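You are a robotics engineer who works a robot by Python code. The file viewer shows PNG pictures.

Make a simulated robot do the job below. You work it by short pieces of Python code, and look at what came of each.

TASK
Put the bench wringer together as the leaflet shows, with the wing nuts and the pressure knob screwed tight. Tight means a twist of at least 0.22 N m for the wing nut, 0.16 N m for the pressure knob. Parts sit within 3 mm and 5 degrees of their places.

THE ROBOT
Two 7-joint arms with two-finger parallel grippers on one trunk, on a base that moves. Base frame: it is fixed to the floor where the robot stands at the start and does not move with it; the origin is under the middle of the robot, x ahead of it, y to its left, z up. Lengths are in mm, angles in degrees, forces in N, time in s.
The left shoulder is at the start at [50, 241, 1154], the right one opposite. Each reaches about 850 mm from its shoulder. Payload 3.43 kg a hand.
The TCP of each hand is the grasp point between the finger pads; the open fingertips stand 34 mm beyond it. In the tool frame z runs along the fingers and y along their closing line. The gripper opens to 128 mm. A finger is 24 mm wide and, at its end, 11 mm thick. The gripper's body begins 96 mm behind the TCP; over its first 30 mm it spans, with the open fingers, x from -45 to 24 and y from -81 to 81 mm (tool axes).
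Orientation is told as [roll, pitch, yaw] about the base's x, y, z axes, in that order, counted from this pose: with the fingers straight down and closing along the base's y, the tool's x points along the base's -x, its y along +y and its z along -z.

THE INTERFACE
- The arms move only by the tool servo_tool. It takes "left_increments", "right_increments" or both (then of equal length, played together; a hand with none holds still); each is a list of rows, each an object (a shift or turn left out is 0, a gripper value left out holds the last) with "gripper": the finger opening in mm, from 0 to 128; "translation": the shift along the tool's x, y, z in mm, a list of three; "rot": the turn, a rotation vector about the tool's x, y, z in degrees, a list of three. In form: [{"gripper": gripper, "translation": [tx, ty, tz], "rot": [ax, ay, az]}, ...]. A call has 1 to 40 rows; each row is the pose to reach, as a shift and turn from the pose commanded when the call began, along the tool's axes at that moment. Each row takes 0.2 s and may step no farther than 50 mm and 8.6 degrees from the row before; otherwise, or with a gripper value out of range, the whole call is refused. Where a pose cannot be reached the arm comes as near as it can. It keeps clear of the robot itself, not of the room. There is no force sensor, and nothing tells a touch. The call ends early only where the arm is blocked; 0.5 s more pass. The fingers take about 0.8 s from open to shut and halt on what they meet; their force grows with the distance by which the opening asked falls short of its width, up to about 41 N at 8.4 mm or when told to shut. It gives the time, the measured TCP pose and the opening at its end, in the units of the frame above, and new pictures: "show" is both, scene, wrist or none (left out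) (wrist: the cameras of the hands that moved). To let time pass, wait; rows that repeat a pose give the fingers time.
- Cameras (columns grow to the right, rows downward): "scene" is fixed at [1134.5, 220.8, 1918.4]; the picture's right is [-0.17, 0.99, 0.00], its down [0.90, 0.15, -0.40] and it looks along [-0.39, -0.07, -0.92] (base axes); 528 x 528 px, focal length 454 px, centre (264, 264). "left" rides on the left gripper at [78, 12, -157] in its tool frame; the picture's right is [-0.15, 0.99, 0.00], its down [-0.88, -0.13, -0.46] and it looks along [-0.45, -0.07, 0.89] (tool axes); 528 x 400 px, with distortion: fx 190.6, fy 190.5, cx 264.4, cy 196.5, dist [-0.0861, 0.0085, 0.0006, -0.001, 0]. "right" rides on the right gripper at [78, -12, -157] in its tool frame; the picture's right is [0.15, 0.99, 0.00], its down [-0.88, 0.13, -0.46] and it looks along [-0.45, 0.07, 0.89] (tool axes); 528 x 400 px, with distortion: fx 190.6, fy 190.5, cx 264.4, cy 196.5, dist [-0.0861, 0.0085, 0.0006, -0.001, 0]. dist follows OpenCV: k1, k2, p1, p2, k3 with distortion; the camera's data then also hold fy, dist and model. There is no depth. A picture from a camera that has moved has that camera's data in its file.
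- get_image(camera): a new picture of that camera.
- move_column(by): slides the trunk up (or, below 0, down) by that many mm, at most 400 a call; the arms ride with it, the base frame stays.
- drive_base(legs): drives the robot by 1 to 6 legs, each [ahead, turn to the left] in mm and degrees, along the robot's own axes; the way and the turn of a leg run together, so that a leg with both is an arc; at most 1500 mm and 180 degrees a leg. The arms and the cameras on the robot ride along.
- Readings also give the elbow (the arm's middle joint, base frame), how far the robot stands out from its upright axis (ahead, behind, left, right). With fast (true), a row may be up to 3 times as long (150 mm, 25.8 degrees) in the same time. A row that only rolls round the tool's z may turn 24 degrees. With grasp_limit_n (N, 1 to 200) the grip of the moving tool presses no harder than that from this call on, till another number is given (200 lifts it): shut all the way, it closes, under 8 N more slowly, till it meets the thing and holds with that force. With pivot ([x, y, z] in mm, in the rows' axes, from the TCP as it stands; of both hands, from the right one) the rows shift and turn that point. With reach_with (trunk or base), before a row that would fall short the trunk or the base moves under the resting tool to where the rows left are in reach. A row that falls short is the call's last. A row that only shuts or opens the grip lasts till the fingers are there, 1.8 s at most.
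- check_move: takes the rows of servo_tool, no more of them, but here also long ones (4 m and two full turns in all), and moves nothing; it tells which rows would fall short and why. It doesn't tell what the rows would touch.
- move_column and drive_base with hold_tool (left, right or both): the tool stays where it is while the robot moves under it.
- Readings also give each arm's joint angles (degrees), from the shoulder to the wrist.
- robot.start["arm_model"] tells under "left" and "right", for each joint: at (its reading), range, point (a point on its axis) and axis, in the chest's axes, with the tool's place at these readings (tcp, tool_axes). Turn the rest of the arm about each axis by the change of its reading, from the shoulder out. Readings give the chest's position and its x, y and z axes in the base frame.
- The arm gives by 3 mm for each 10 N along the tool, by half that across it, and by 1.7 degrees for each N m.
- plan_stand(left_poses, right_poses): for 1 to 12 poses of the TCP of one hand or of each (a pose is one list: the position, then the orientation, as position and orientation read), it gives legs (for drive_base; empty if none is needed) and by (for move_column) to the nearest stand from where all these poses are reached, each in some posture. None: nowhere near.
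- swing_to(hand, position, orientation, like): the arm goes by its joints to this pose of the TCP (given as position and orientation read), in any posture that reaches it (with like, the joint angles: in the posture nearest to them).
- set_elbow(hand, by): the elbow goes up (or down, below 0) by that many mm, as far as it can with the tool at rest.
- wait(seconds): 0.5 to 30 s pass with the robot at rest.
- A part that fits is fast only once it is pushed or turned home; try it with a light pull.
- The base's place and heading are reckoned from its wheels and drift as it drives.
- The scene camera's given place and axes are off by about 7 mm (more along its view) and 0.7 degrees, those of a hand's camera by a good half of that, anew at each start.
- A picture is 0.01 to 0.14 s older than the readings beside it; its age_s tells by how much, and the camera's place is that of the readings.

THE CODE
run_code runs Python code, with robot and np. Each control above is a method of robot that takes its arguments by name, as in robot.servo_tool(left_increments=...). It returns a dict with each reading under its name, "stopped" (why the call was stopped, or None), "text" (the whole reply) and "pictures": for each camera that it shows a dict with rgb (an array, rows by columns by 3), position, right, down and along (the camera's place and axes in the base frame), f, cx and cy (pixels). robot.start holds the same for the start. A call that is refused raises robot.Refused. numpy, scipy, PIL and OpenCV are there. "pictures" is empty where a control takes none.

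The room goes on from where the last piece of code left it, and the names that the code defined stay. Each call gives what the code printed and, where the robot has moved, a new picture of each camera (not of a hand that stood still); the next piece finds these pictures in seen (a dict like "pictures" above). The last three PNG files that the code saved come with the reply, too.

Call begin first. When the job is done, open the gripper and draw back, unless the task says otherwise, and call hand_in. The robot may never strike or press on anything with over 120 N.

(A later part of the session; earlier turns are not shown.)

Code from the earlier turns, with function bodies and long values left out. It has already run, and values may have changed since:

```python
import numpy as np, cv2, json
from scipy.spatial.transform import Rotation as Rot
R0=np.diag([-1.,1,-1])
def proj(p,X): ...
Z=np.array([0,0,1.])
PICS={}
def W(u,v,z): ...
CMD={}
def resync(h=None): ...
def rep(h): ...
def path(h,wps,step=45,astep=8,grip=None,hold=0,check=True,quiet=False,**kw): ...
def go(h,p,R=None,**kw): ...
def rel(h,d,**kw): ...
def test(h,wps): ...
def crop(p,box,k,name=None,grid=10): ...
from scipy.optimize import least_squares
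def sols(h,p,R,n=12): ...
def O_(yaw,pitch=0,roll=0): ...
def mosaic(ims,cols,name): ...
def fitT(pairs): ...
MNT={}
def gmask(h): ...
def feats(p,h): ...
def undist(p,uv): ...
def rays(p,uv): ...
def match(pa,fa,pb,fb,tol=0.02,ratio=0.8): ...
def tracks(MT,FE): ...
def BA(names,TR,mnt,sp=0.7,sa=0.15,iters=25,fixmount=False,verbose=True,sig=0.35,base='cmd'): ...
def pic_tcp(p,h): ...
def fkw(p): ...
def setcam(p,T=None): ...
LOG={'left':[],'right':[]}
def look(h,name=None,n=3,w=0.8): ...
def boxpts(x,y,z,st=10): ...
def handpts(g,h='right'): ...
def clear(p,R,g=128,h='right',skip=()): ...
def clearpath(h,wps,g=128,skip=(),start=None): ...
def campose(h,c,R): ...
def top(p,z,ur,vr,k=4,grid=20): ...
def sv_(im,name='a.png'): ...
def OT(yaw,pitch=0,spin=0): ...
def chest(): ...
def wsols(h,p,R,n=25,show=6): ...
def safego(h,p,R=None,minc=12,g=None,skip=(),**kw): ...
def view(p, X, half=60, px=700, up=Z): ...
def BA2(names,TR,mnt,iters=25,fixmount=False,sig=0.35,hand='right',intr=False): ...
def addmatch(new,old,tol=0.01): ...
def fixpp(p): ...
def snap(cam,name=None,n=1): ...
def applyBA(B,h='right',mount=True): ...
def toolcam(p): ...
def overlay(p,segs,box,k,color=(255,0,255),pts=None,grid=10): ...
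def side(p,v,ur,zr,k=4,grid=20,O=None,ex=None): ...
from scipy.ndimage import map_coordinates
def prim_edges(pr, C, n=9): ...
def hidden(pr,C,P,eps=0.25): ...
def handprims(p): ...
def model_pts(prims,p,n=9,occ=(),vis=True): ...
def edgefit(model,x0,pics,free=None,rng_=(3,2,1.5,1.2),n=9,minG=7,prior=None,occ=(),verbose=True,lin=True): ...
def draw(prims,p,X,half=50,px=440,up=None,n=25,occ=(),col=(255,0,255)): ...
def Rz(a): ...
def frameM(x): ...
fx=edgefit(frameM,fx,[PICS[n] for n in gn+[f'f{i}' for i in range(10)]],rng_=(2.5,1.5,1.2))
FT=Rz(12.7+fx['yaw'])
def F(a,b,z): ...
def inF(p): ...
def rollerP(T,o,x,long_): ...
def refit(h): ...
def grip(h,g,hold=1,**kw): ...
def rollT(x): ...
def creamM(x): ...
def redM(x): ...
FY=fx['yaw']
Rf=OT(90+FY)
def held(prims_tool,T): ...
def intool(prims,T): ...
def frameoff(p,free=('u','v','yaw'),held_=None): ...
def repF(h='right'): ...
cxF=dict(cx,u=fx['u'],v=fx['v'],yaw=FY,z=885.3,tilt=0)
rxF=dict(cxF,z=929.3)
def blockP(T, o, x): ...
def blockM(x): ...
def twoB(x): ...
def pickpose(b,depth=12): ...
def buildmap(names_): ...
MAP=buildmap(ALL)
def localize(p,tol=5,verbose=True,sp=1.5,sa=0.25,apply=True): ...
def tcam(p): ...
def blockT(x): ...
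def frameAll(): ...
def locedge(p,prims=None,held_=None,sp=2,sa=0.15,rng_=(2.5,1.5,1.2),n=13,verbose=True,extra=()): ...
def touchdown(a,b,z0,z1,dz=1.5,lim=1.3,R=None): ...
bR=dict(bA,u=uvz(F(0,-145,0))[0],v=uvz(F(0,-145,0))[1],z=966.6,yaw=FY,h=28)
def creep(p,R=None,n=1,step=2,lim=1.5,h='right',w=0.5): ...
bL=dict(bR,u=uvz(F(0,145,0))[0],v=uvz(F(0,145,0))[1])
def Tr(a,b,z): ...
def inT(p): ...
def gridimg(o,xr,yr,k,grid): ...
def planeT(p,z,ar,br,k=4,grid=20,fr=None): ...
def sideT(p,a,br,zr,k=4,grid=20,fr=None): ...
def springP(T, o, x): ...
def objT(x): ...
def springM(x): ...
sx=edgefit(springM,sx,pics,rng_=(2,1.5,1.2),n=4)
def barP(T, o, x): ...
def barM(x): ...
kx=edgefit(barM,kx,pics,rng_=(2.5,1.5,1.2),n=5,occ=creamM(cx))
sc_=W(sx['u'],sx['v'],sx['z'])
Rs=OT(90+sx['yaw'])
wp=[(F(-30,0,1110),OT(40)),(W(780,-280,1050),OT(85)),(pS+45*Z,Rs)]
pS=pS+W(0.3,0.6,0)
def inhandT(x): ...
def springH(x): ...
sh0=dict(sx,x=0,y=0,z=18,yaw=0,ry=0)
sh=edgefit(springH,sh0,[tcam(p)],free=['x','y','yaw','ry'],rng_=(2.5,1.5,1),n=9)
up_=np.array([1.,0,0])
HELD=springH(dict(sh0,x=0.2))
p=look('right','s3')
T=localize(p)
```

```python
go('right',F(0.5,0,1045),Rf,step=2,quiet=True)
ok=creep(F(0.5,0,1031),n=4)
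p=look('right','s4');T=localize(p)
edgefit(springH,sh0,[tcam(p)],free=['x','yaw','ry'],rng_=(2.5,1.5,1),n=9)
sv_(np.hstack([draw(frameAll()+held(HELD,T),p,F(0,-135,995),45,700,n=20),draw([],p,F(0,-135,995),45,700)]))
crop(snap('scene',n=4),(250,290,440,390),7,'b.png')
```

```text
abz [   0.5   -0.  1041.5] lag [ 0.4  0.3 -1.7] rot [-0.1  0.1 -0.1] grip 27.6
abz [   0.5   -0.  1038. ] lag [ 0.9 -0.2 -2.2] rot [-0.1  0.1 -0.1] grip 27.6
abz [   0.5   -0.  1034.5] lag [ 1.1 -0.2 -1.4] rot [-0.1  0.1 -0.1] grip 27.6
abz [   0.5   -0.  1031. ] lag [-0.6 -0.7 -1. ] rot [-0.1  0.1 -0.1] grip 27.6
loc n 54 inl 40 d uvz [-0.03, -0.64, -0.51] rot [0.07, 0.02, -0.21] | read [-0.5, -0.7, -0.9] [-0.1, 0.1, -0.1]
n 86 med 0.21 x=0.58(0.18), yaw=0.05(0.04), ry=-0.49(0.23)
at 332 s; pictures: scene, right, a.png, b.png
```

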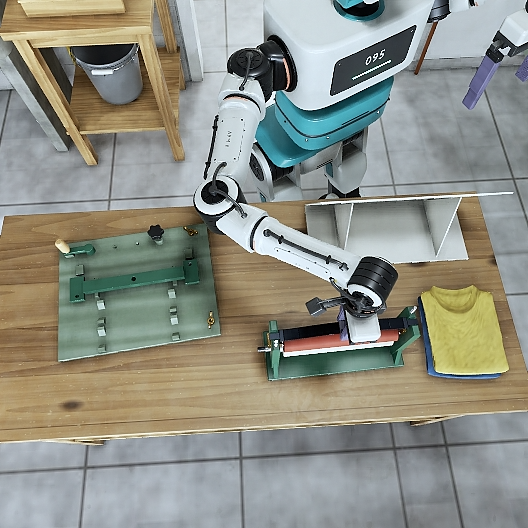

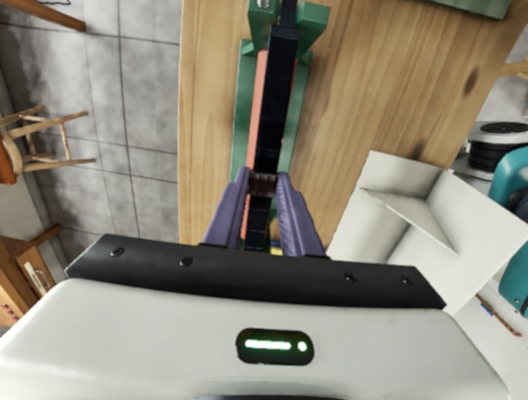

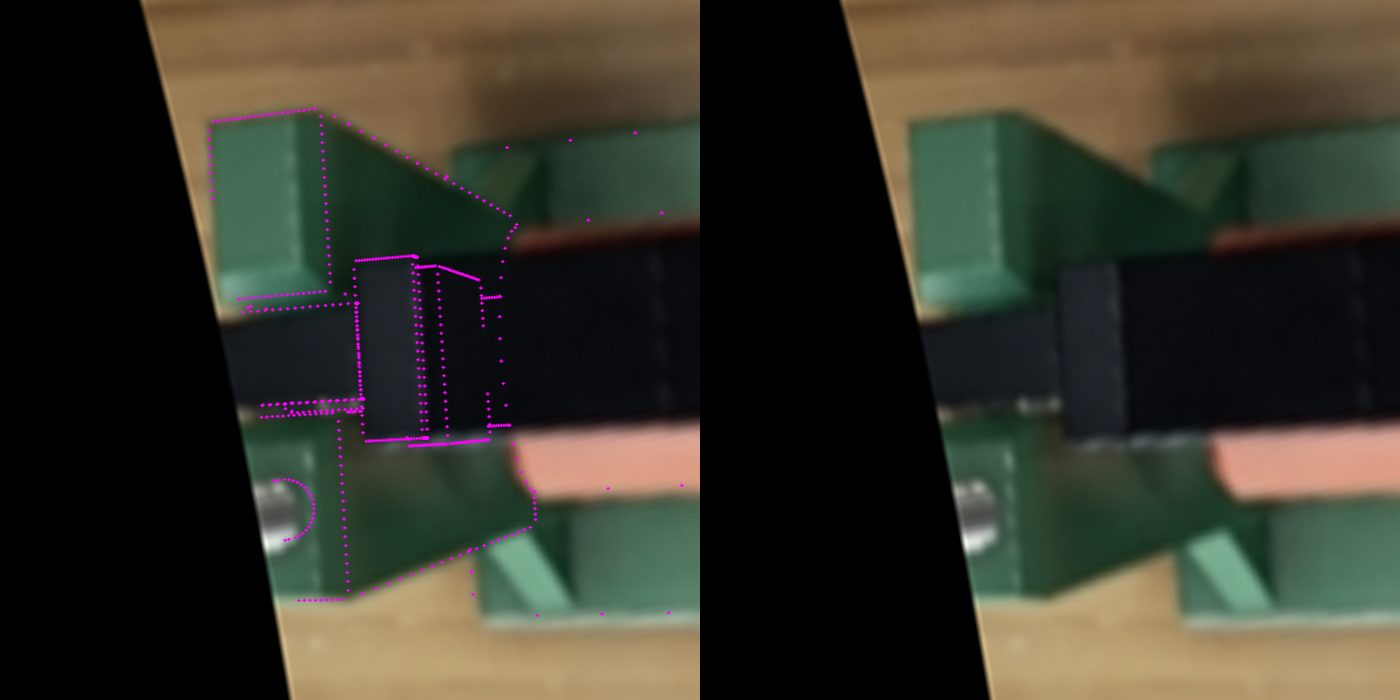

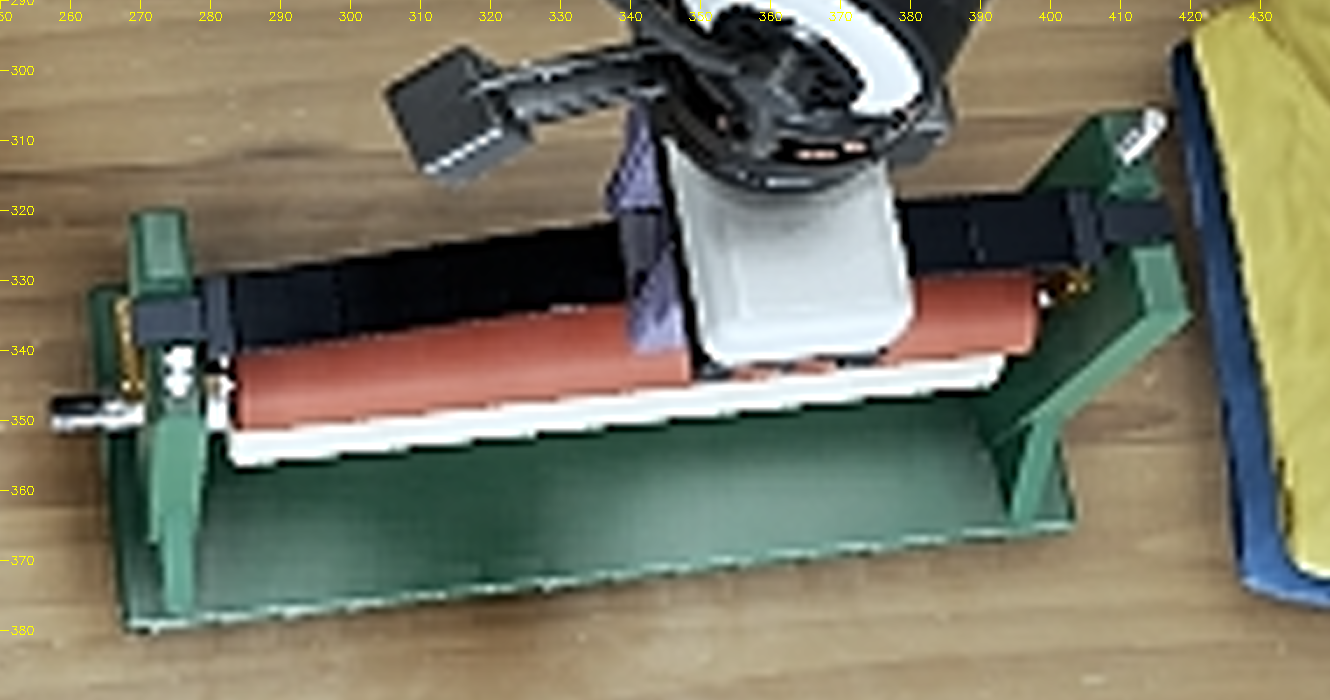

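```python
ok=creep(F(0.3,0.2,1013),n=2,step=3)
zc=touchdown(0.3,0.2,1013,1004,lim=0.7);print(zc)
if zc:
    go('right',F(0.3,0.2,zc+1.5),quiet=True)
    grip('right',33);grip('right',60)
    go('right',F(0,0,1100),step=15)
    HELD=[]
    p=look('right','s5');T=localize(p)
    sF=dict(sx,u=fx['u'],v=fx['v'],yaw=FY,z=990)
    x_=edgefit(springM,sF,[p],free=['u','v','yaw'],rng_=(2,1.5),n=7,occ=frameAll());print(fx['u'],fx['v'],FY)
    sv_(np.hstack([draw(frameAll()+springM(sF),p,F(0,-135,975),45,700,n=12),draw(frameAll()+springM(sF),p,F(0,0,985),45,700,n=12)]))
```

```text
abz [   0.4    0.1 1022. ] lag [ 0.6 -0.2 -0.4] rot [-0.1  0.1 -0.1] grip 27.6
abz [   0.3    0.2 1013. ] lag [ 0.4 -0.9 -2.5] rot [-0.1  0.1 -0.1] grip 27.6
abz [   0.3    0.2 1011.5] lag [ 0.9  0.2 -2. ] rot [-0.1  0.1 -0.1] grip 27.6
abz [   0.3    0.2 1010. ] lag [-0.6 -0.4  0. ] rot [ 0.   0.  -0.1] grip 27.6
abz [   0.3    0.2 1008.5] lag [-0.4 -0.3  1.3] rot [-0.1  0.  -0.2] grip 27.6
1008.5
right uvz [ 914.7  150.1 1009.8] ori [  0.    0.1 106. ] err [-0.3 -0.5 -0.2] [-0.1 -0.  -0.2] grip 33.2 j [88, 44, -79, 72, 86, -99, -37]
right uvz [ 914.7  150.2 1009.8] ori [  0.    0.1 106. ] err [-0.3 -0.4 -0.2] [-0.1 -0.  -0.2] grip 60.5 j [88, 44, -79, 72, 86, -99, -37]
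right uvz [ 915.2  150.5 1098.5] ori [  0.1   0.1 106. ] err [ 0.5  0.1 -1.5] [-0.1  0.1 -0.2] grip 60.5 j [98, 41, -78, 67, 89, -108, -38]
loc n 67 inl 41 d uvz [-0.7, 0.01, 0.4] rot [-0.06, -0.06, -0.15] | read [0.3, 0.2, -1.2] [-0.1, -0.0, -0.2]
n 195 med 0.23 u=913.81(0.10), v=150.62(0.18), yaw=3.60(0.04)
914.7164037904328 150.3473648535855 3.5197659630032816
at 344 s; pictures: scene, right, a.png
```

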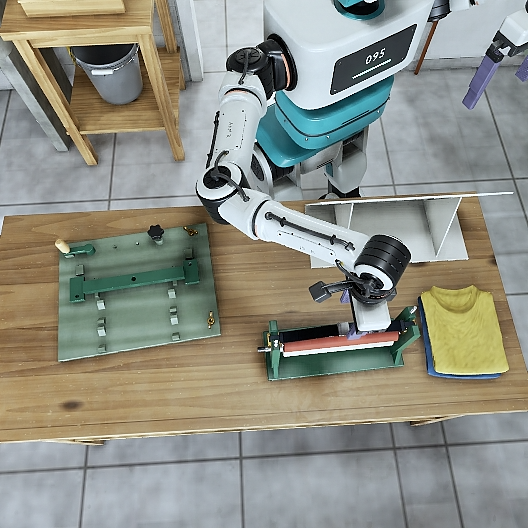

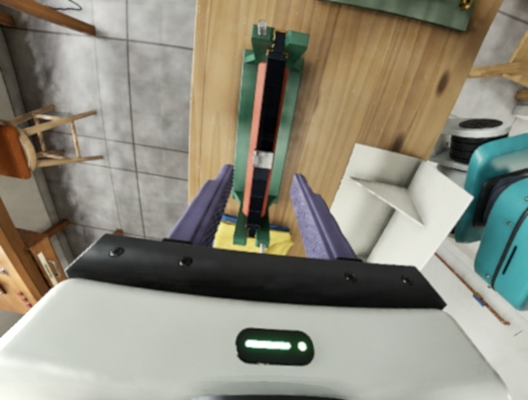

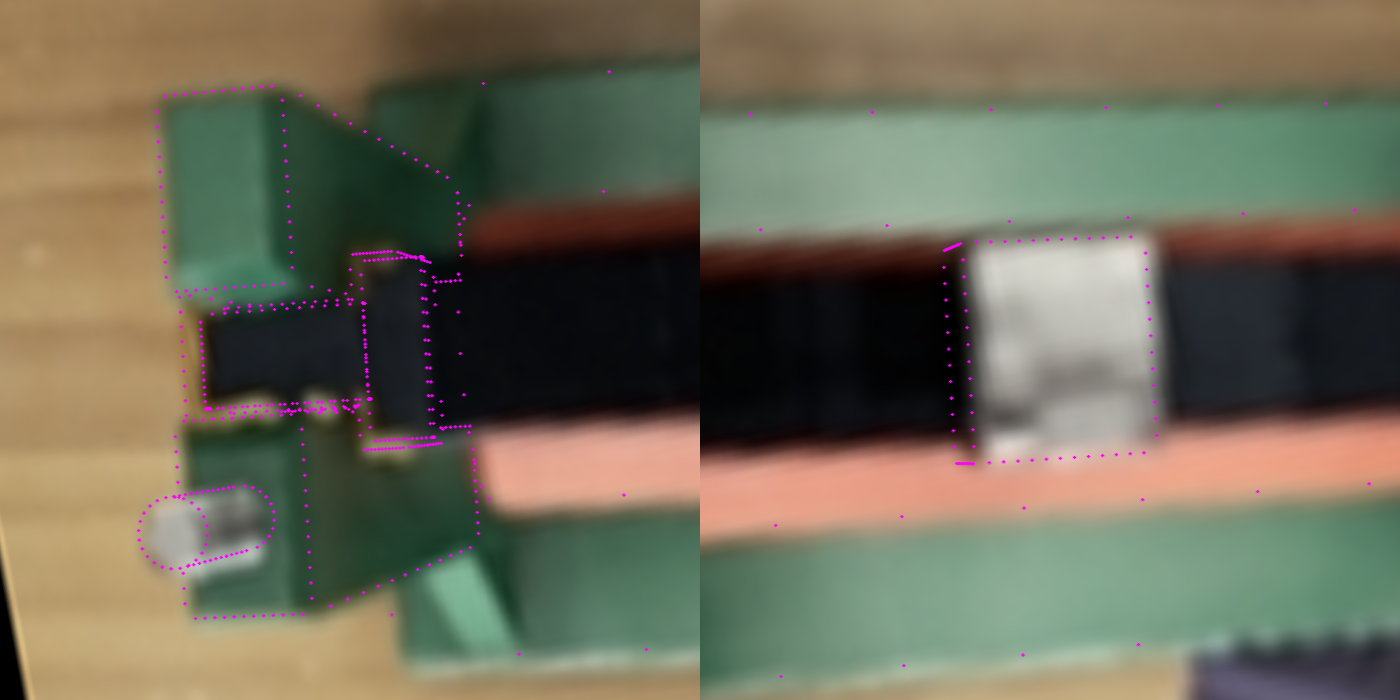

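```python
sF['z']=992;INFRAME=creamM(cxF)+redM(rxF)+blockM(bR)+blockM(bL)+springM(sF)
kT,kO=objT(kx);Rk=OT(90+kx['yaw']);pK=kO-22*kT[:,1]+17.5*Z
wp=[(F(0,-150,1100),OT(95)),(W(780,-330,1020),Rk),(pK+45*Z,Rk)]
path('right',wp,grip=46)
p=look('right','b0');localize(p)
x_=edgefit(barM,kx,[p],free=['u','v','yaw'],rng_=(2,1.5),n=9);print(kx['u'],kx['v'],kx['yaw'])
go('right',pK,Rk,step=10)
p=look('right','b1',5)
def barH(x):return barP(*inhandT(x),x)
kh0=dict(kx,x=-22,y=0,z=17.5,yaw=0,ry=0,rx=0)
edgefit(barH,kh0,[tcam(p)],free=['x','y','yaw'],rng_=(2.5,1.5,1),n=11)
grip('right',0)
rel('right',15*Z,step=4,quiet=True);rel('right',60*Z,step=20,quiet=True)
p=look('right','b2',5);rep('right')
kh=edgefit(barH,kh0,[tcam(p)],free=['x','y','yaw'],rng_=(2.5,1.5,1),n=11)
kh2=edgefit(barH,kh0,[tcam(p)],free=['x','y','yaw','ry','z'],rng_=(2.5,1.5,1),n=11)
sv_(np.hstack([draw(barH(kh),tcam(p),[-10,0,25],40,560,n=10,up=up_),draw(barH(kh),tcam(p),[120,0,25],40,560,n=10,up=up_),draw([],tcam(p),[120,0,25],40,560,n=10,up=up_)]))
```

```text
right uvz [ 723.5 -362.6  896.7] ori [ -0.2   0.1 109.6] err [ 0.3  0.7 -0.7] [-0.  -0.2 -0.2] grip 46.3 j [88, 122, -102, 92, 91, -76, -99]
loc n 25 inl 11 d uvz [-1.01, -0.82, -0.03] rot [0.06, -0.2, -0.19] | read [0.6, 0.8, -0.4] [-0.1, -0.2, -0.2]
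n 147 med 0.14 u=720.52(0.09), v=-341.96(0.11), yaw=6.93(0.05)
720.4341193405862 -341.4802687284757 7.076516328522487
right uvz [ 723.9 -362.9  852.2] ori [ -0.1   0.  109.6] err [ 0.8  0.4 -0.2] [ 0.  -0.1 -0.2] grip 46.3 j [89, 120, -110, 89, 91, -69, -99]
n 171 med 0.26 x=-21.92(0.08), y=-0.90(0.10), yaw=-0.18(0.05)
right uvz [ 723.9 -363.2  852.3] ori [ -0.2   0.1 109.6] err [ 0.7  0.1 -0.1] [-0.  -0.2 -0.2] grip 29.6 j [89, 120, -110, 89, 91, -69, -99]
right uvz [ 722.3 -363.8  926. ] ori [  0.    0.1 109.6] err [-0.9 -0.5 -1.4] [-0.1 -0.  -0.2] grip 29.6 j [85, 123, -95, 93, 92, -81, -99]
n 176 med 0.37 x=-21.70(0.09), y=-0.31(0.15), yaw=-0.02(0.06)
n 176 med 0.22 x=-21.37(0.17), y=-0.30(0.12), yaw=0.01(0.05), ry=-0.75(0.29), z=17.64(0.44)
at 355 s; pictures: scene, right, a.png
```

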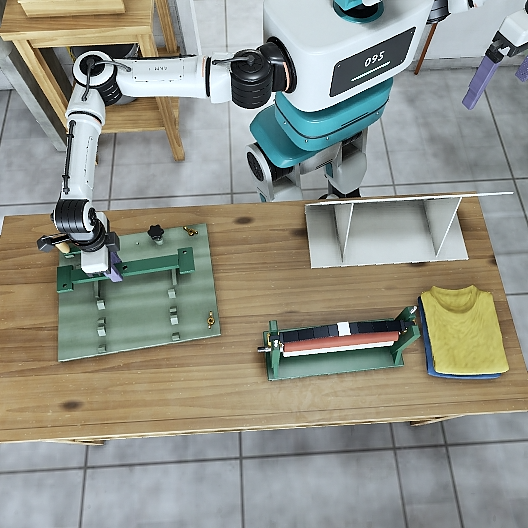

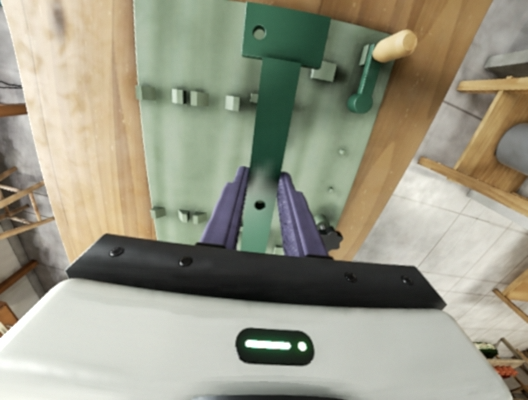

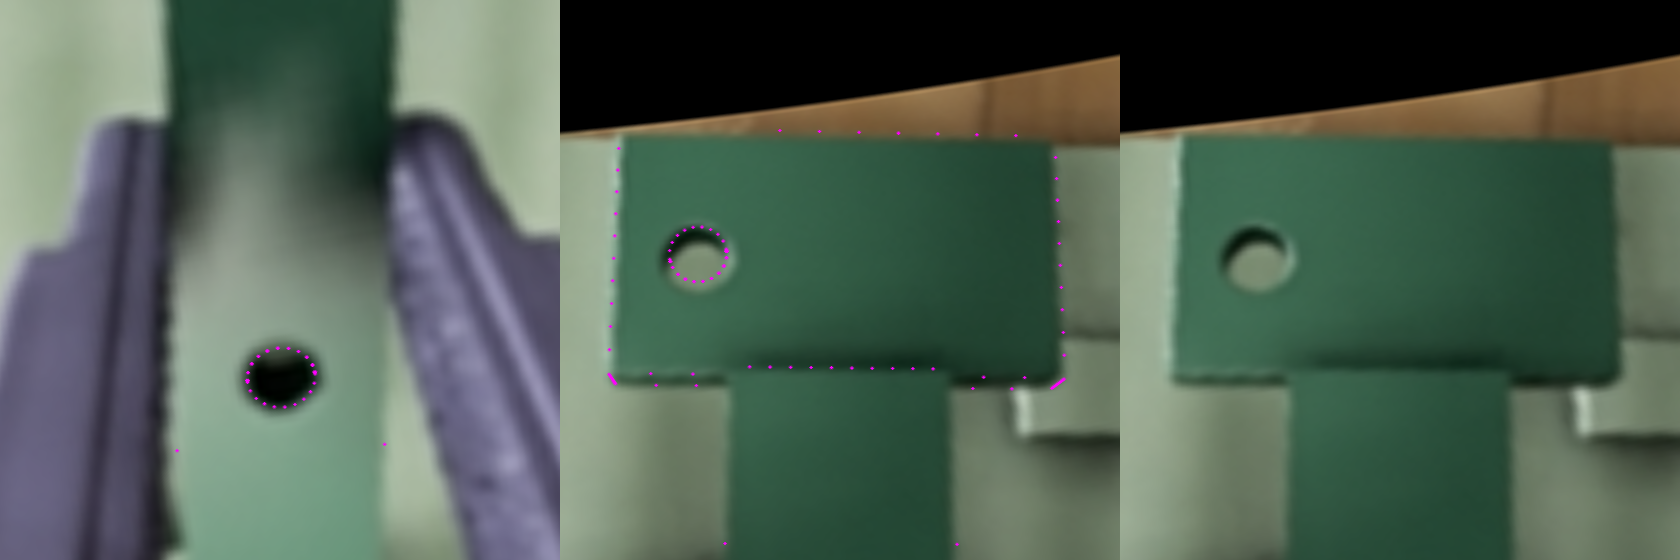

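```python
kx['r1']=4.8;kx['r0']=5.2;kh0.update(r1=4.8,r0=5.2)
for n in('b1','b2'):edgefit(barH,kh0,[tcam(PICS[n])],free=['x','y','yaw','ry'],rng_=(2,1.5,1),n=11)
path('right',[(W(780,-330,1085),Rk),(F(0,-170,1085),OT(95)),(F(0,-22,1085),Rf)],step=30)
p=look('right','b3',5);rep('right')
kh=edgefit(barH,kh0,[tcam(p)],free=['x','y','yaw','ry'],rng_=(2,1.5,1),n=11)
HELD=barH(kh);T=locedge(p);T=localize(p)
mosaic([draw([],tcam(PICS[n]),X,30,500,up=up_) for X in([125,-10,25],[-10,0,20]) for n in('b1','b2','b3')],3,'a.png')
```

```text
n 183 med 0.18 x=-21.71(0.10), y=-0.67(0.08), yaw=0.22(0.04), ry=-0.56(0.16)
n 190 med 0.18 x=-21.55(0.09), y=-0.27(0.07), yaw=-0.11(0.04), ry=-0.84(0.12)
right uvz [ 916.4  129.4 1084.1] ori [  0.1   0.1 106.4] err [ 0.3  1.  -0.9] [-0.1  0.1  0.2] grip 29.6 j [95, 44, -75, 70, 87, -109, -39]
right uvz [ 916.4  129.2 1083.9] ori [  0.2   0.1 106.4] err [ 0.4  0.8 -1.1] [-0.2  0.2  0.2] grip 29.6 j [95, 44, -75, 70, 87, -109, -39]
n 177 med 0.18 x=-21.48(0.14), y=-0.26(0.11), yaw=-0.04(0.05), ry=-0.84(0.14)
true TCP abz [-0.93, -21.08, 1084.17] cmd [0.0, -22.0, 1085.0] rot [np.float64(-0.07), np.float64(0.12), np.float64(0.15)] | read [0.4, -21.2, 1083.9]
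loc n 72 inl 51 d uvz [-0.47, 0.9, -0.38] rot [0.01, 0.19, 0.05] | read [0.4, 0.8, -1.1] [-0.1, 0.2, 0.2]
at 362 s; pictures: scene, right, a.png
```

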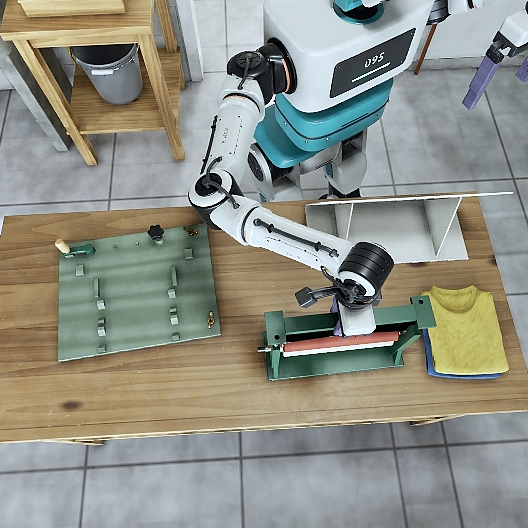

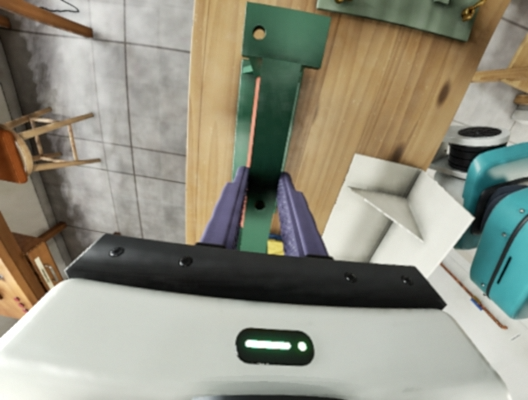

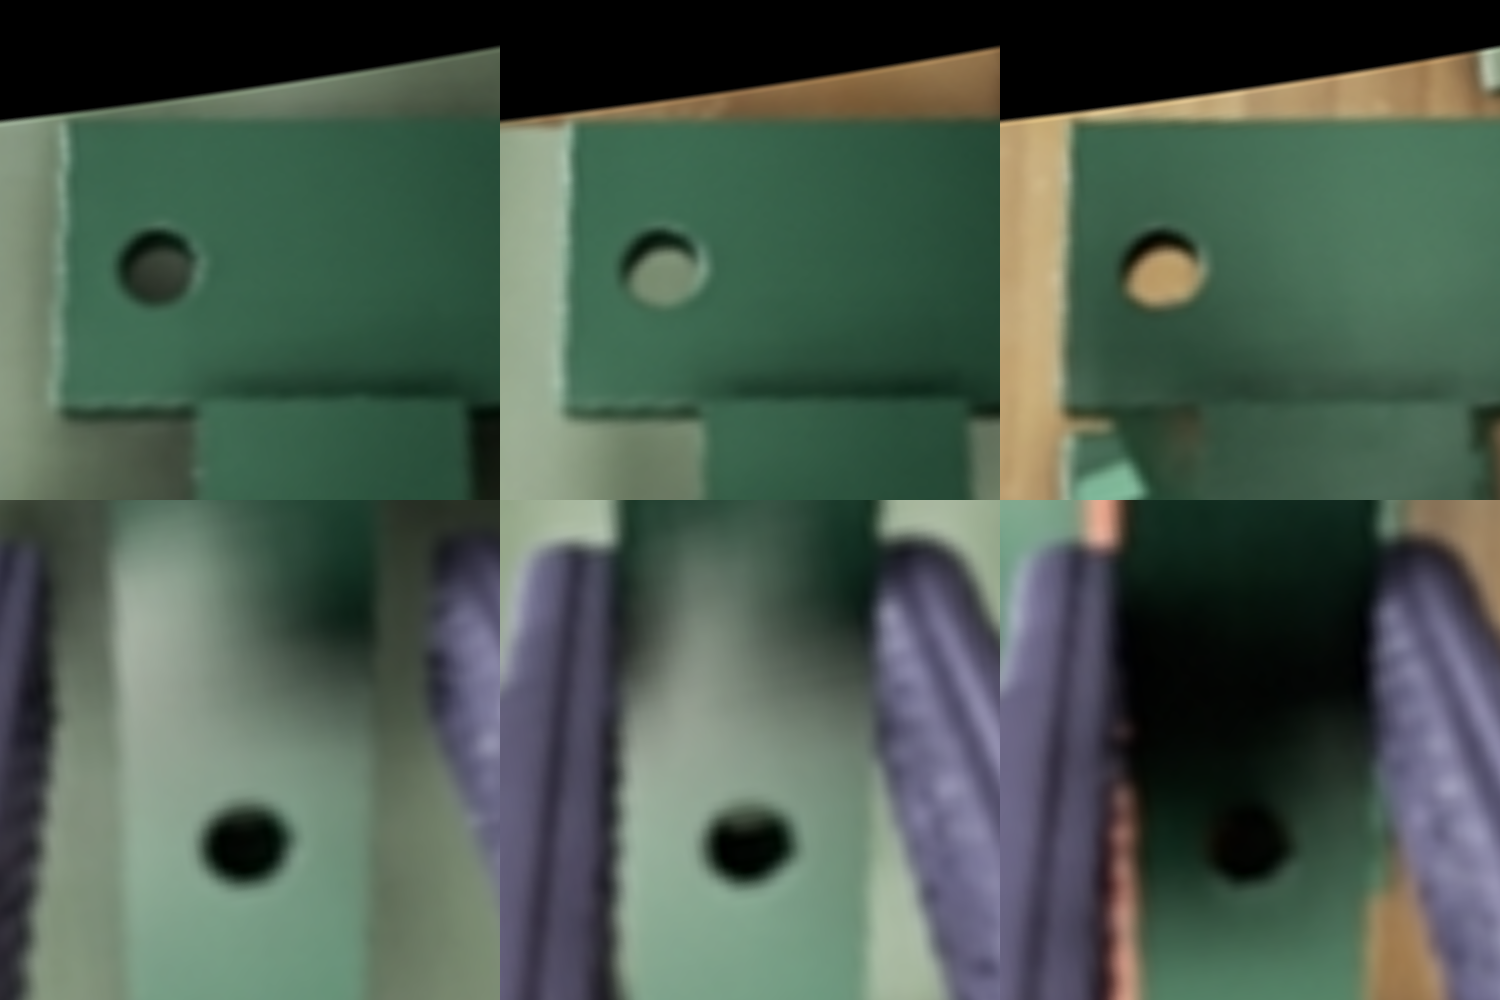

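```python
HELD=barH(dict(kh0,x=-21.7,y=-0.27,yaw=-0.05))
resync('left')
def OF(yaw,pitch=0,spin=0):return OT(FY+yaw,pitch,spin)
lp,lR=campose('left',F(-125,235,1125),OF(-15,-65))
wp=[(W(620,470,1230),OT(10,-30)),(lp+W(-60,60,60),lR),(lp,lR)]
print(inF(lp),clearpath('left',wp,0),test('left',wp))
```

```text
[  40.5  179.  1129.5] [(125, 'lf2'), (93, 'lf2'), (72, 'lf2')] every row is in reach
at 362 s; pictures: scene
```

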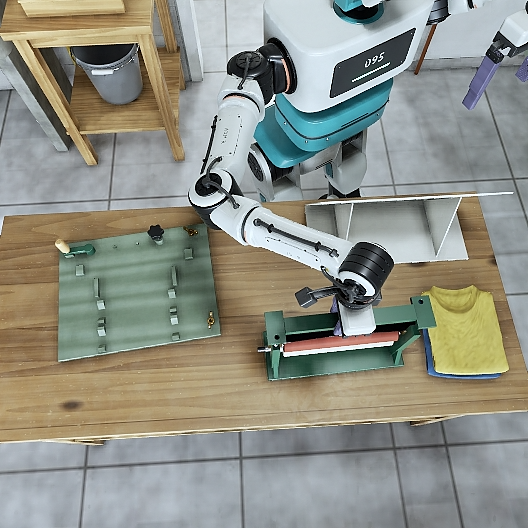

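```python
wl=[(W(620,470,1230),OT(10,-30)),(W(720,420,1200),OT(-30,-20)),(W(760,430,1180),OT(20,-25)),(W(800,380,1190),OT(-45,-35)),(lp+W(-60,60,60),lR),(lp,lR)]
print(clearpath('left',wl,0),test('left',wl))
for i,(p_,R) in enumerate(wl):
    go('left',p_,R,grip=0 if i==len(wl)-1 else 128,step=35);p=look('left',f'L{i}',3)
    try:localize(p,tol=7,sp=5,sa=0.6)
    except Exception as e:print(e)
mosaic([PICS[f'L{i}']['rgb'][:270] for i in range(len(wl))],3,'a.png')
rep('right')
```

```text
[(125, 'lf2'), (105, 'lf2'), (106, 'lf2'), (120, 'lf2'), (93, 'lf2'), (72, 'lf2')] every row is in reach
left uvz [ 619.2  470.7 1229.6] ori [  0.3 -30.2  22.8] err [-0.8  0.7 -0.4] [ 0.3 -0.1  0.3] grip 127.9 j [125, 38, -84, 109, 100, -90, 56]
loc n 18 inl 10 d uvz [-2.09, -1.08, -3.38] rot [0.57, 0.16, -0.09] | read [-0.9, 0.7, -0.4] [0.3, -0.2, 0.3]
left uvz [ 719.2  419.9 1200.6] ori [ -0.1 -19.9 -17.2] err [-0.8 -0.1  0.6] [-0.1  0.1  0.1] grip 127.9 j [113, 18, -81, 76, 107, -90, 4]
loc n 50 inl 30 d uvz [-1.84, -0.67, -4.6] rot [0.53, 0.15, -0.18] | read [-0.3, -0.2, 0.6] [0.4, 0.1, 0.2]
left uvz [ 758.4  430.9 1180.4] ori [  0.  -24.9  32.8] err [-1.6  0.9  0.4] [-0.1  0.1  0.1] grip 127.9 j [118, 11, -93, 76, 96, -86, 58]
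loc n 43 inl 28 d uvz [-0.51, -0.87, -1.43] rot [0.18, 0.61, -0.3] | read [-1.9, 0.8, 0.8] [-0.1, 0.1, -0.1]
left uvz [ 799.   380.6 1189.7] ori [ -0.1 -35.2 -32. ] err [-1.   0.6 -0.3] [-0.2 -0.1  0.2] grip 127.9 j [104, 12, -76, 64, 106, -78, -18]
loc n 39 inl 22 d uvz [-0.88, 0.84, -3.36] rot [0.03, 0.09, 0.26] | read [-0.9, 0.9, -0.2] [-0.1, -0.0, 0.4]
left uvz [ 883.9  392.5 1190.1] ori [  0.4 -64.9   0.9] err [-0.3  1.   0.6] [0.2 0.1 0. ] grip 127.9 j [101, 17, -88, 83, 61, -41, 44]
loc n 17 inl 9 d uvz [6.38, 11.48, -2.73] rot [0.41, 0.36, -0.42] | read [-1.2, 0.2, 0.0] [0.2, 0.1, 0.0]
left uvz [ 943.9  333.9 1129.1] ori [  0.4 -64.9   1.1] err [-0.3  2.4 -0.4] [0.2 0.1 0.2] grip 0.1 j [94, 1, -89, 66, 54, -37, 45]
loc n 19 inl 10 d uvz [-5.86, 2.48, -3.89] rot [0.65, 0.14, 0.05] | read [-0.3, 2.4, -0.2] [0.2, 0.1, 0.2]
right uvz [ 915.7  128.6 1084.3] ori [  0.2   0.1 106.4] err [-0.4  0.2 -0.7] [-0.2  0.2  0.2] grip 29.6 j [96, 44, -75, 70, 87, -110, -40]
at 377 s; pictures: scene, left, a.png
```

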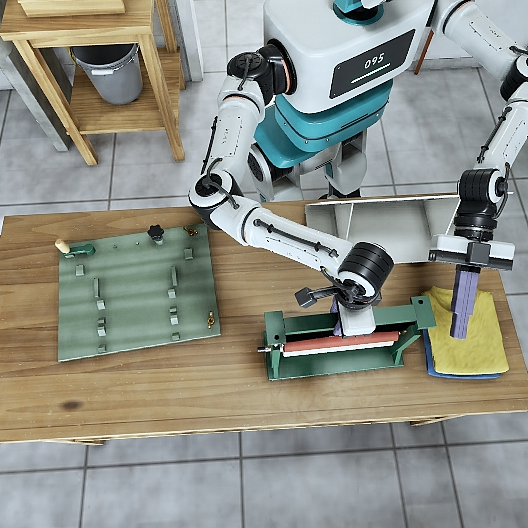

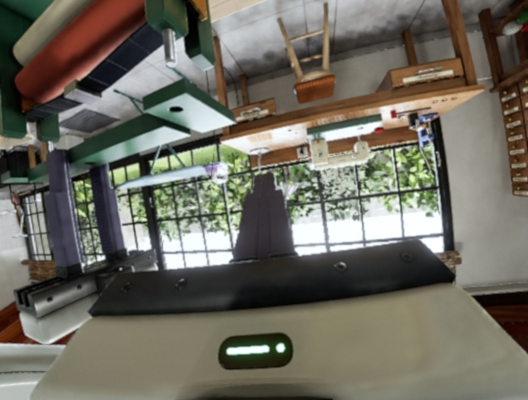

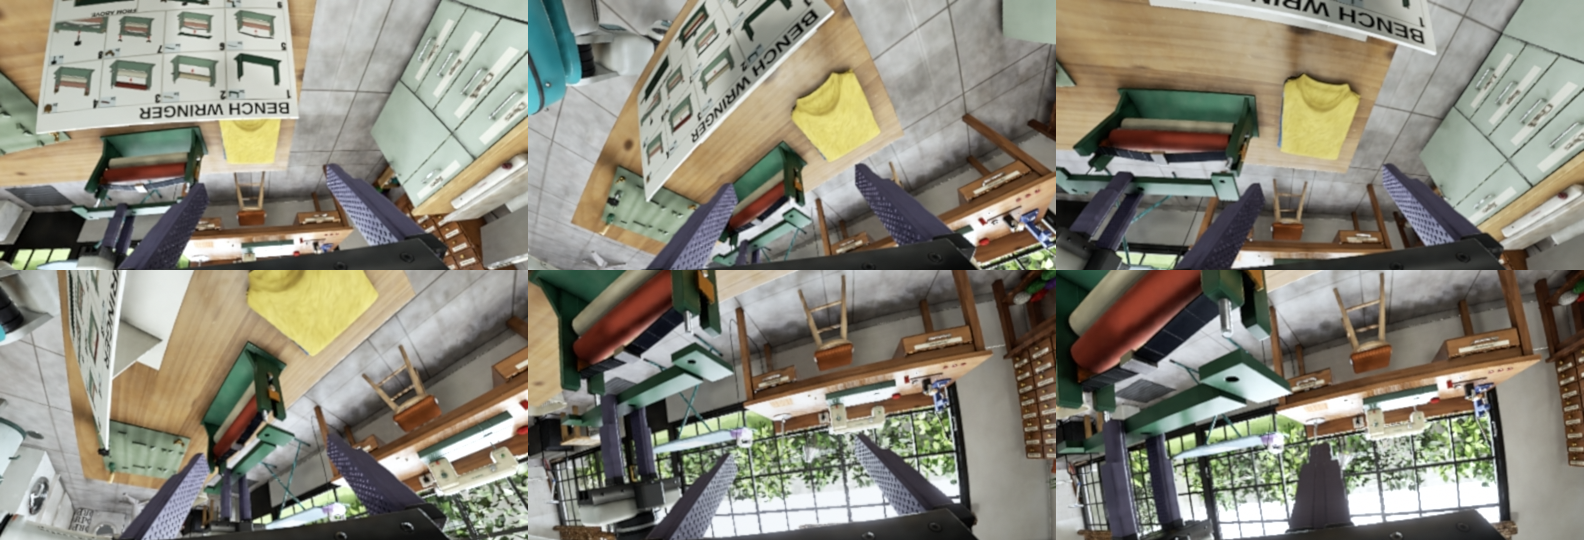

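```python
def edge_obs(prims,p,rg,n,occ,minG=7):
    P,D,ok=model_pts(prims,p,n,occ);idx=np.where(ok)[0]
    if not len(idx):return None
    uv=proj(p,P[idx]);t=proj(p,P[idx]+0.3*D[idx])-uv;t/=np.linalg.norm(t,axis=1)[:,None]+1e-9;nn=np.stack([-t[:,1],t[:,0]],1)
    ss=np.arange(-rg-0.75,rg+0.76,0.25);im=np.asarray(p['rgb'],float);prof=0
    for off in(-0.7,0,0.7):
        S=uv[:,None]+off*t[:,None]+ss[None,:,None]*nn[:,None]
        prof=prof+np.stack([map_coordinates(im[...,c],[S[...,1],S[...,0]],order=1,mode='nearest') for c in range(3)],-1)/3
    G=np.linalg.norm(prof[:,4:]-prof[:,:-4],axis=2)/np.sqrt(3);sg=ss[2:-2]
    Gw=G*np.exp(-0.5*(sg/(rg*1.2))**2);Gw[:,1:-1]*=(G[:,1:-1]>=G[:,2:])&(G[:,1:-1]>=G[:,:-2]);Gw[:,[0,-1]]=0
    j=np.clip(Gw.argmax(1),1,len(sg)-2);i=np.arange(len(j));g0=G[i,j]
    s0=sg[j]+0.25*np.clip(0.5*(G[i,j-1]-G[i,j+1])/(G[i,j-1]-2*g0+G[i,j+1]-1e-9),-.5,.5)
    good=(g0>minG)&(Gw[i,j]>0)
    return P[idx][good],(uv+s0[:,None]*nn)[good],nn[good],np.sqrt(np.minimum(g0[good],30)/30)
def feat_obs(p,tol):
    if 'fe' not in p:p['fe']=feats(p,p['hand'])
    uv,d_,sz=p['fe'];X,D=MAP;c=X-p['position'];ok=(c@p['along'])>0.45*np.linalg.norm(c,axis=1);X,D=X[ok],D[ok]
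    q=proj(p,X);near=np.linalg.norm(q[:,None]-uv[None],axis=2)<tol
    S=np.where(near,np.sqrt(np.maximum(2-2*D@d_.T,0)),9);j=S.argmin(1);s_=S.min(1);g=s_<0.45;best={}
    for x,jj,ss in zip(X[g],j[g],s_[g]):
        k=tuple(x)
        if k not in best or ss<best[k][1]:best[k]=(jj,ss)
    return np.array(list(best)).reshape(-1,3),uv[[v[0] for v in best.values()]]
def fitmount(h,pics,prims,rngs=(5,4,3,2,1.5,1.2),fix=False,sp=0.6,sa=0.1,occ=(),n=11,verbose=True):
    m0=MNT[h];x=np.zeros(6+6*len(pics))
    def st(x):
        MNT[h]=(m0[0]+x[:3],m0[1]@Rot.from_rotvec(x[3:6],degrees=True).as_matrix())
        for i,p in enumerate(pics):
            d=x[6+6*i:12+6*i];T0=p.get('T0',p['cmd']);p['T']=(T0[0]+d[:3],Rot.from_rotvec(d[3:],degrees=True).as_matrix()@T0[1]);setcam(p)
    pw=np.concatenate([np.array([1/4]*3+[1/.5]*3)*(1e3 if fix else 1),np.tile([1/sp]*3+[1/sa]*3,len(pics))])*0.35
    for rg in rngs:
        st(x);E=[edge_obs(prims,p,rg,n,occ) for p in pics];Fe=[feat_obs(p,rg+1) for p in pics]
        def f(x):
            st(x);r=[]
            for p,e,fe in zip(pics,E,Fe):
                if e is not None and len(e[0]):r.append(0.5*e[3]*((proj(p,e[0])-e[1])*e[2]).sum(1))
                if len(fe[0]):r.append((proj(p,fe[0])-fe[1]).ravel())
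            r=np.concatenate(r);fs=0.25*rg;r=np.sign(r)*fs*np.sqrt(np.log1p((r/fs)**2))
            return np.concatenate([r,x*pw])
        s=least_squares(f,x,max_nfev=15);x=s.x
    st(x)
    if verbose:
        if not fix:print('mount',np.round(x[:6],2).tolist(),'sd',np.round(np.sqrt(np.diag(np.linalg.inv(s.jac.T@s.jac)))[:6]*.35,2).tolist())
        for p,d,e,fe in zip(pics,x[6:].reshape(-1,6),E,Fe):print('TCP abz',np.round(inF(p['T'][0]),2).tolist(),'dev',np.round(FT.T@d[:3],2).tolist(),np.round(FT.T@d[3:],2).tolist(),'edges',0 if e is None else len(e[0]),'feats',len(fe[0]))
    if fix:MNT[h]=m0;[setcam(p) for p in pics]
    return x
Ls=[PICS[f'L{i}'] for i in range(6)]
fT=fitT(LOG['left'])
for p in Ls:p['cmd']=fT(p['cmd'])
CMD['left']=fT(CMD['left']);LOG['left']=[]
barW=held(HELD,PICS['b3']['T'])
rh=handprims(PICS['b3'])
x=fitmount('left',Ls,frameAll()+barW,occ=rh)
mosaic([draw(frameAll()+barW,p,F(0,145,1020),70,550,n=15) for p in Ls],3,'a.png')
```

```text
fit [-1.06, 0.59, 0.11, 0.14, 0.05, 0.18] res [0.52, 0.66, 0.44, 0.19, 0.1, 0.18]
mount [-1.32, -1.49, 1.76, 0.45, -0.17, 0.42] sd [0.31, 0.3, 0.29, 0.04, 0.04, 0.04]
TCP abz [-275.47, 337.84, 1230.31] dev [0.16, 0.45, -0.01] [0.12, -0.12, 0.1] edges 899 feats 16
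TCP abz [-179.17, 281.29, 1199.66] dev [-0.46, -0.43, -0.51] [0.04, -0.02, 0.01] edges 799 feats 43
TCP abz [-139.31, 289.47, 1180.83] dev [-1.11, 0.05, 0.65] [-0.09, 0.08, -0.12] edges 1007 feats 38
TCP abz [-101.45, 236.97, 1190.15] dev [-0.27, -0.19, 0.11] [-0.22, 0.02, 0.23] edges 953 feats 31
TCP abz [-16.09, 243.39, 1189.64] dev [0.4, -0.29, 0.11] [0.1, 0.04, -0.14] edges 721 feats 14
TCP abz [40.44, 180.61, 1129.71] dev [0.53, 0.17, 0.35] [0.13, 0.1, -0.03] edges 608 feats 17
at 377 s; pictures: a.png
```

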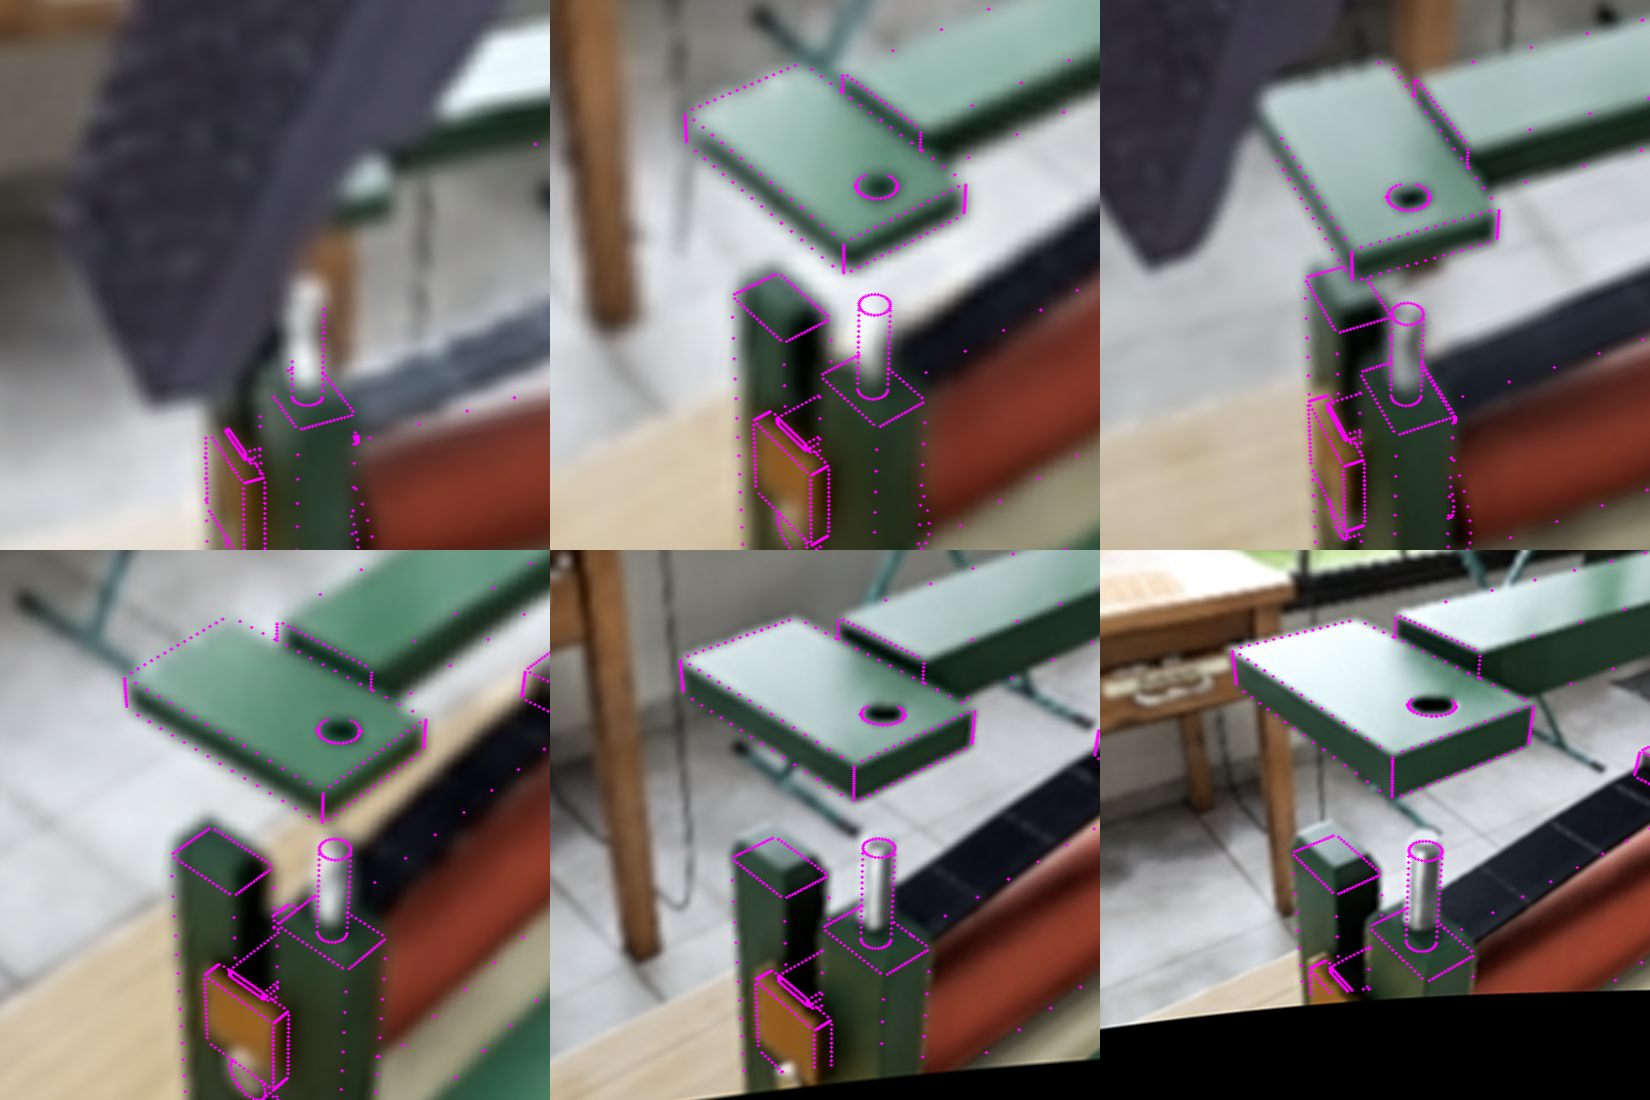

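```python
def frameM(x):
    T=Rz(12.7+x['yaw']);o=W(x['u'],x['v'],0);pr=[]
    for s_ in(1,-1):
        b0,b1=s_*x['S']-x['T']/2,s_*x['S']+x['T']/2
        pr+=[('box',T,o,(x['s'],b0,870),(x['w'],b1,x['H'])),('box',T,o,(-x['w'],b0,870),(-x['s'],b1,x['H'])),('box',T,o,(-x['s']-1,b0,812),(x['s']+1,b1,x['zb']))]
        pr.append(('cyl',T,o+T@[-s_*x['sa'],s_*x['S'],0],x['sr'],1000,x['sH']))
    pr.append(('box',T,o,(-x['bw'],-x['bl'],800),(x['bw'],x['bl'],x['bz'])))
    return pr
fx['sH']=1025.3
def both(name):
    pr_=look('right',name+'r',4);pl_=look('left',name+'l',4,w=0.5)
    occ=held(HELD,pr_['cmd'])
    fitmount('right',[pr_],frameAll(),rngs=(2.5,1.5,1.2),fix=True,occ=occ,sp=0.8,sa=0.15)
    fitmount('left',[pl_],frameAll(),rngs=(2.5,1.5,1.2),fix=True,occ=occ+handprims(pr_),sp=0.8,sa=0.15)
    pl_['occ']=handprims(pr_)
    return pr_,pl_
def barF(x):return barP(FT@Rz(x['yaw'])@Rot.from_euler('xy',[x['tilt'],x['roll']],degrees=True).as_matrix(),F(x['a'],x['b'],x['z']),x)
def barpose(pr_,pl_):
    x0=dict(kx,a=0,b=0,z=pr_['T'][0][2]-17.5,yaw=0,tilt=0,roll=0)
    x=edgefit(barF,x0,[pr_,pl_],free=['a','b','z','yaw','tilt'],rng_=(2.5,1.5,1.2),n=13,occ=frameAll(),prior=dict(z=1,tilt=0.3))
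    T=Rz(x['yaw'])
    print('hole errors R',np.round((T@[20,-145,0]+[x['a']-20,x['b']+145,0])[:2],2).tolist(),'L',np.round((T@[-20,145,0]+[x['a']+20,x['b']-145,0])[:2],2).tolist());return x
go('right',F(0.3,-22.2,1063.5),Rf,step=6)
pr_,pl_=both('b4');xb=barpose(pr_,pl_)
mosaic([draw(frameAll()+barF(xb),pr_,F(15,-145,1035),30,560,n=20),draw(frameAll()+barF(xb),pl_,F(-15,145,1025),40,560,n=20),draw([],pr_,F(15,-145,1035),30,560,n=20),draw([],pl_,F(-15,145,1025),40,560,n=20)],2,'a.png')
```

```text
right uvz [ 916.9  128.3 1063.1] ori [  0.1   0.1 106.4] err [ 0.6  0.  -0.4] [-0.1  0.1  0.2] grip 29.6 j [94, 46, -78, 72, 88, -105, -39]
TCP abz [-0.11, -22.5, 1063.11] dev [-0.41, -0.3, -0.39] [0.02, 0.15, 0.04] edges 40 feats 61
TCP abz [40.13, 180.88, 1128.89] dev [0.22, 0.44, -0.47] [0.03, 0.07, 0.02] edges 288 feats 13
n 512 med 0.27 a=0.10(0.06), b=-0.36(0.08), z=1045.48(0.10), yaw=-0.02(0.02), tilt=-0.01(0.04)
hole errors R [0.04, -0.37] L [0.16, -0.35]
at 380 s; pictures: scene, right, a.png
```

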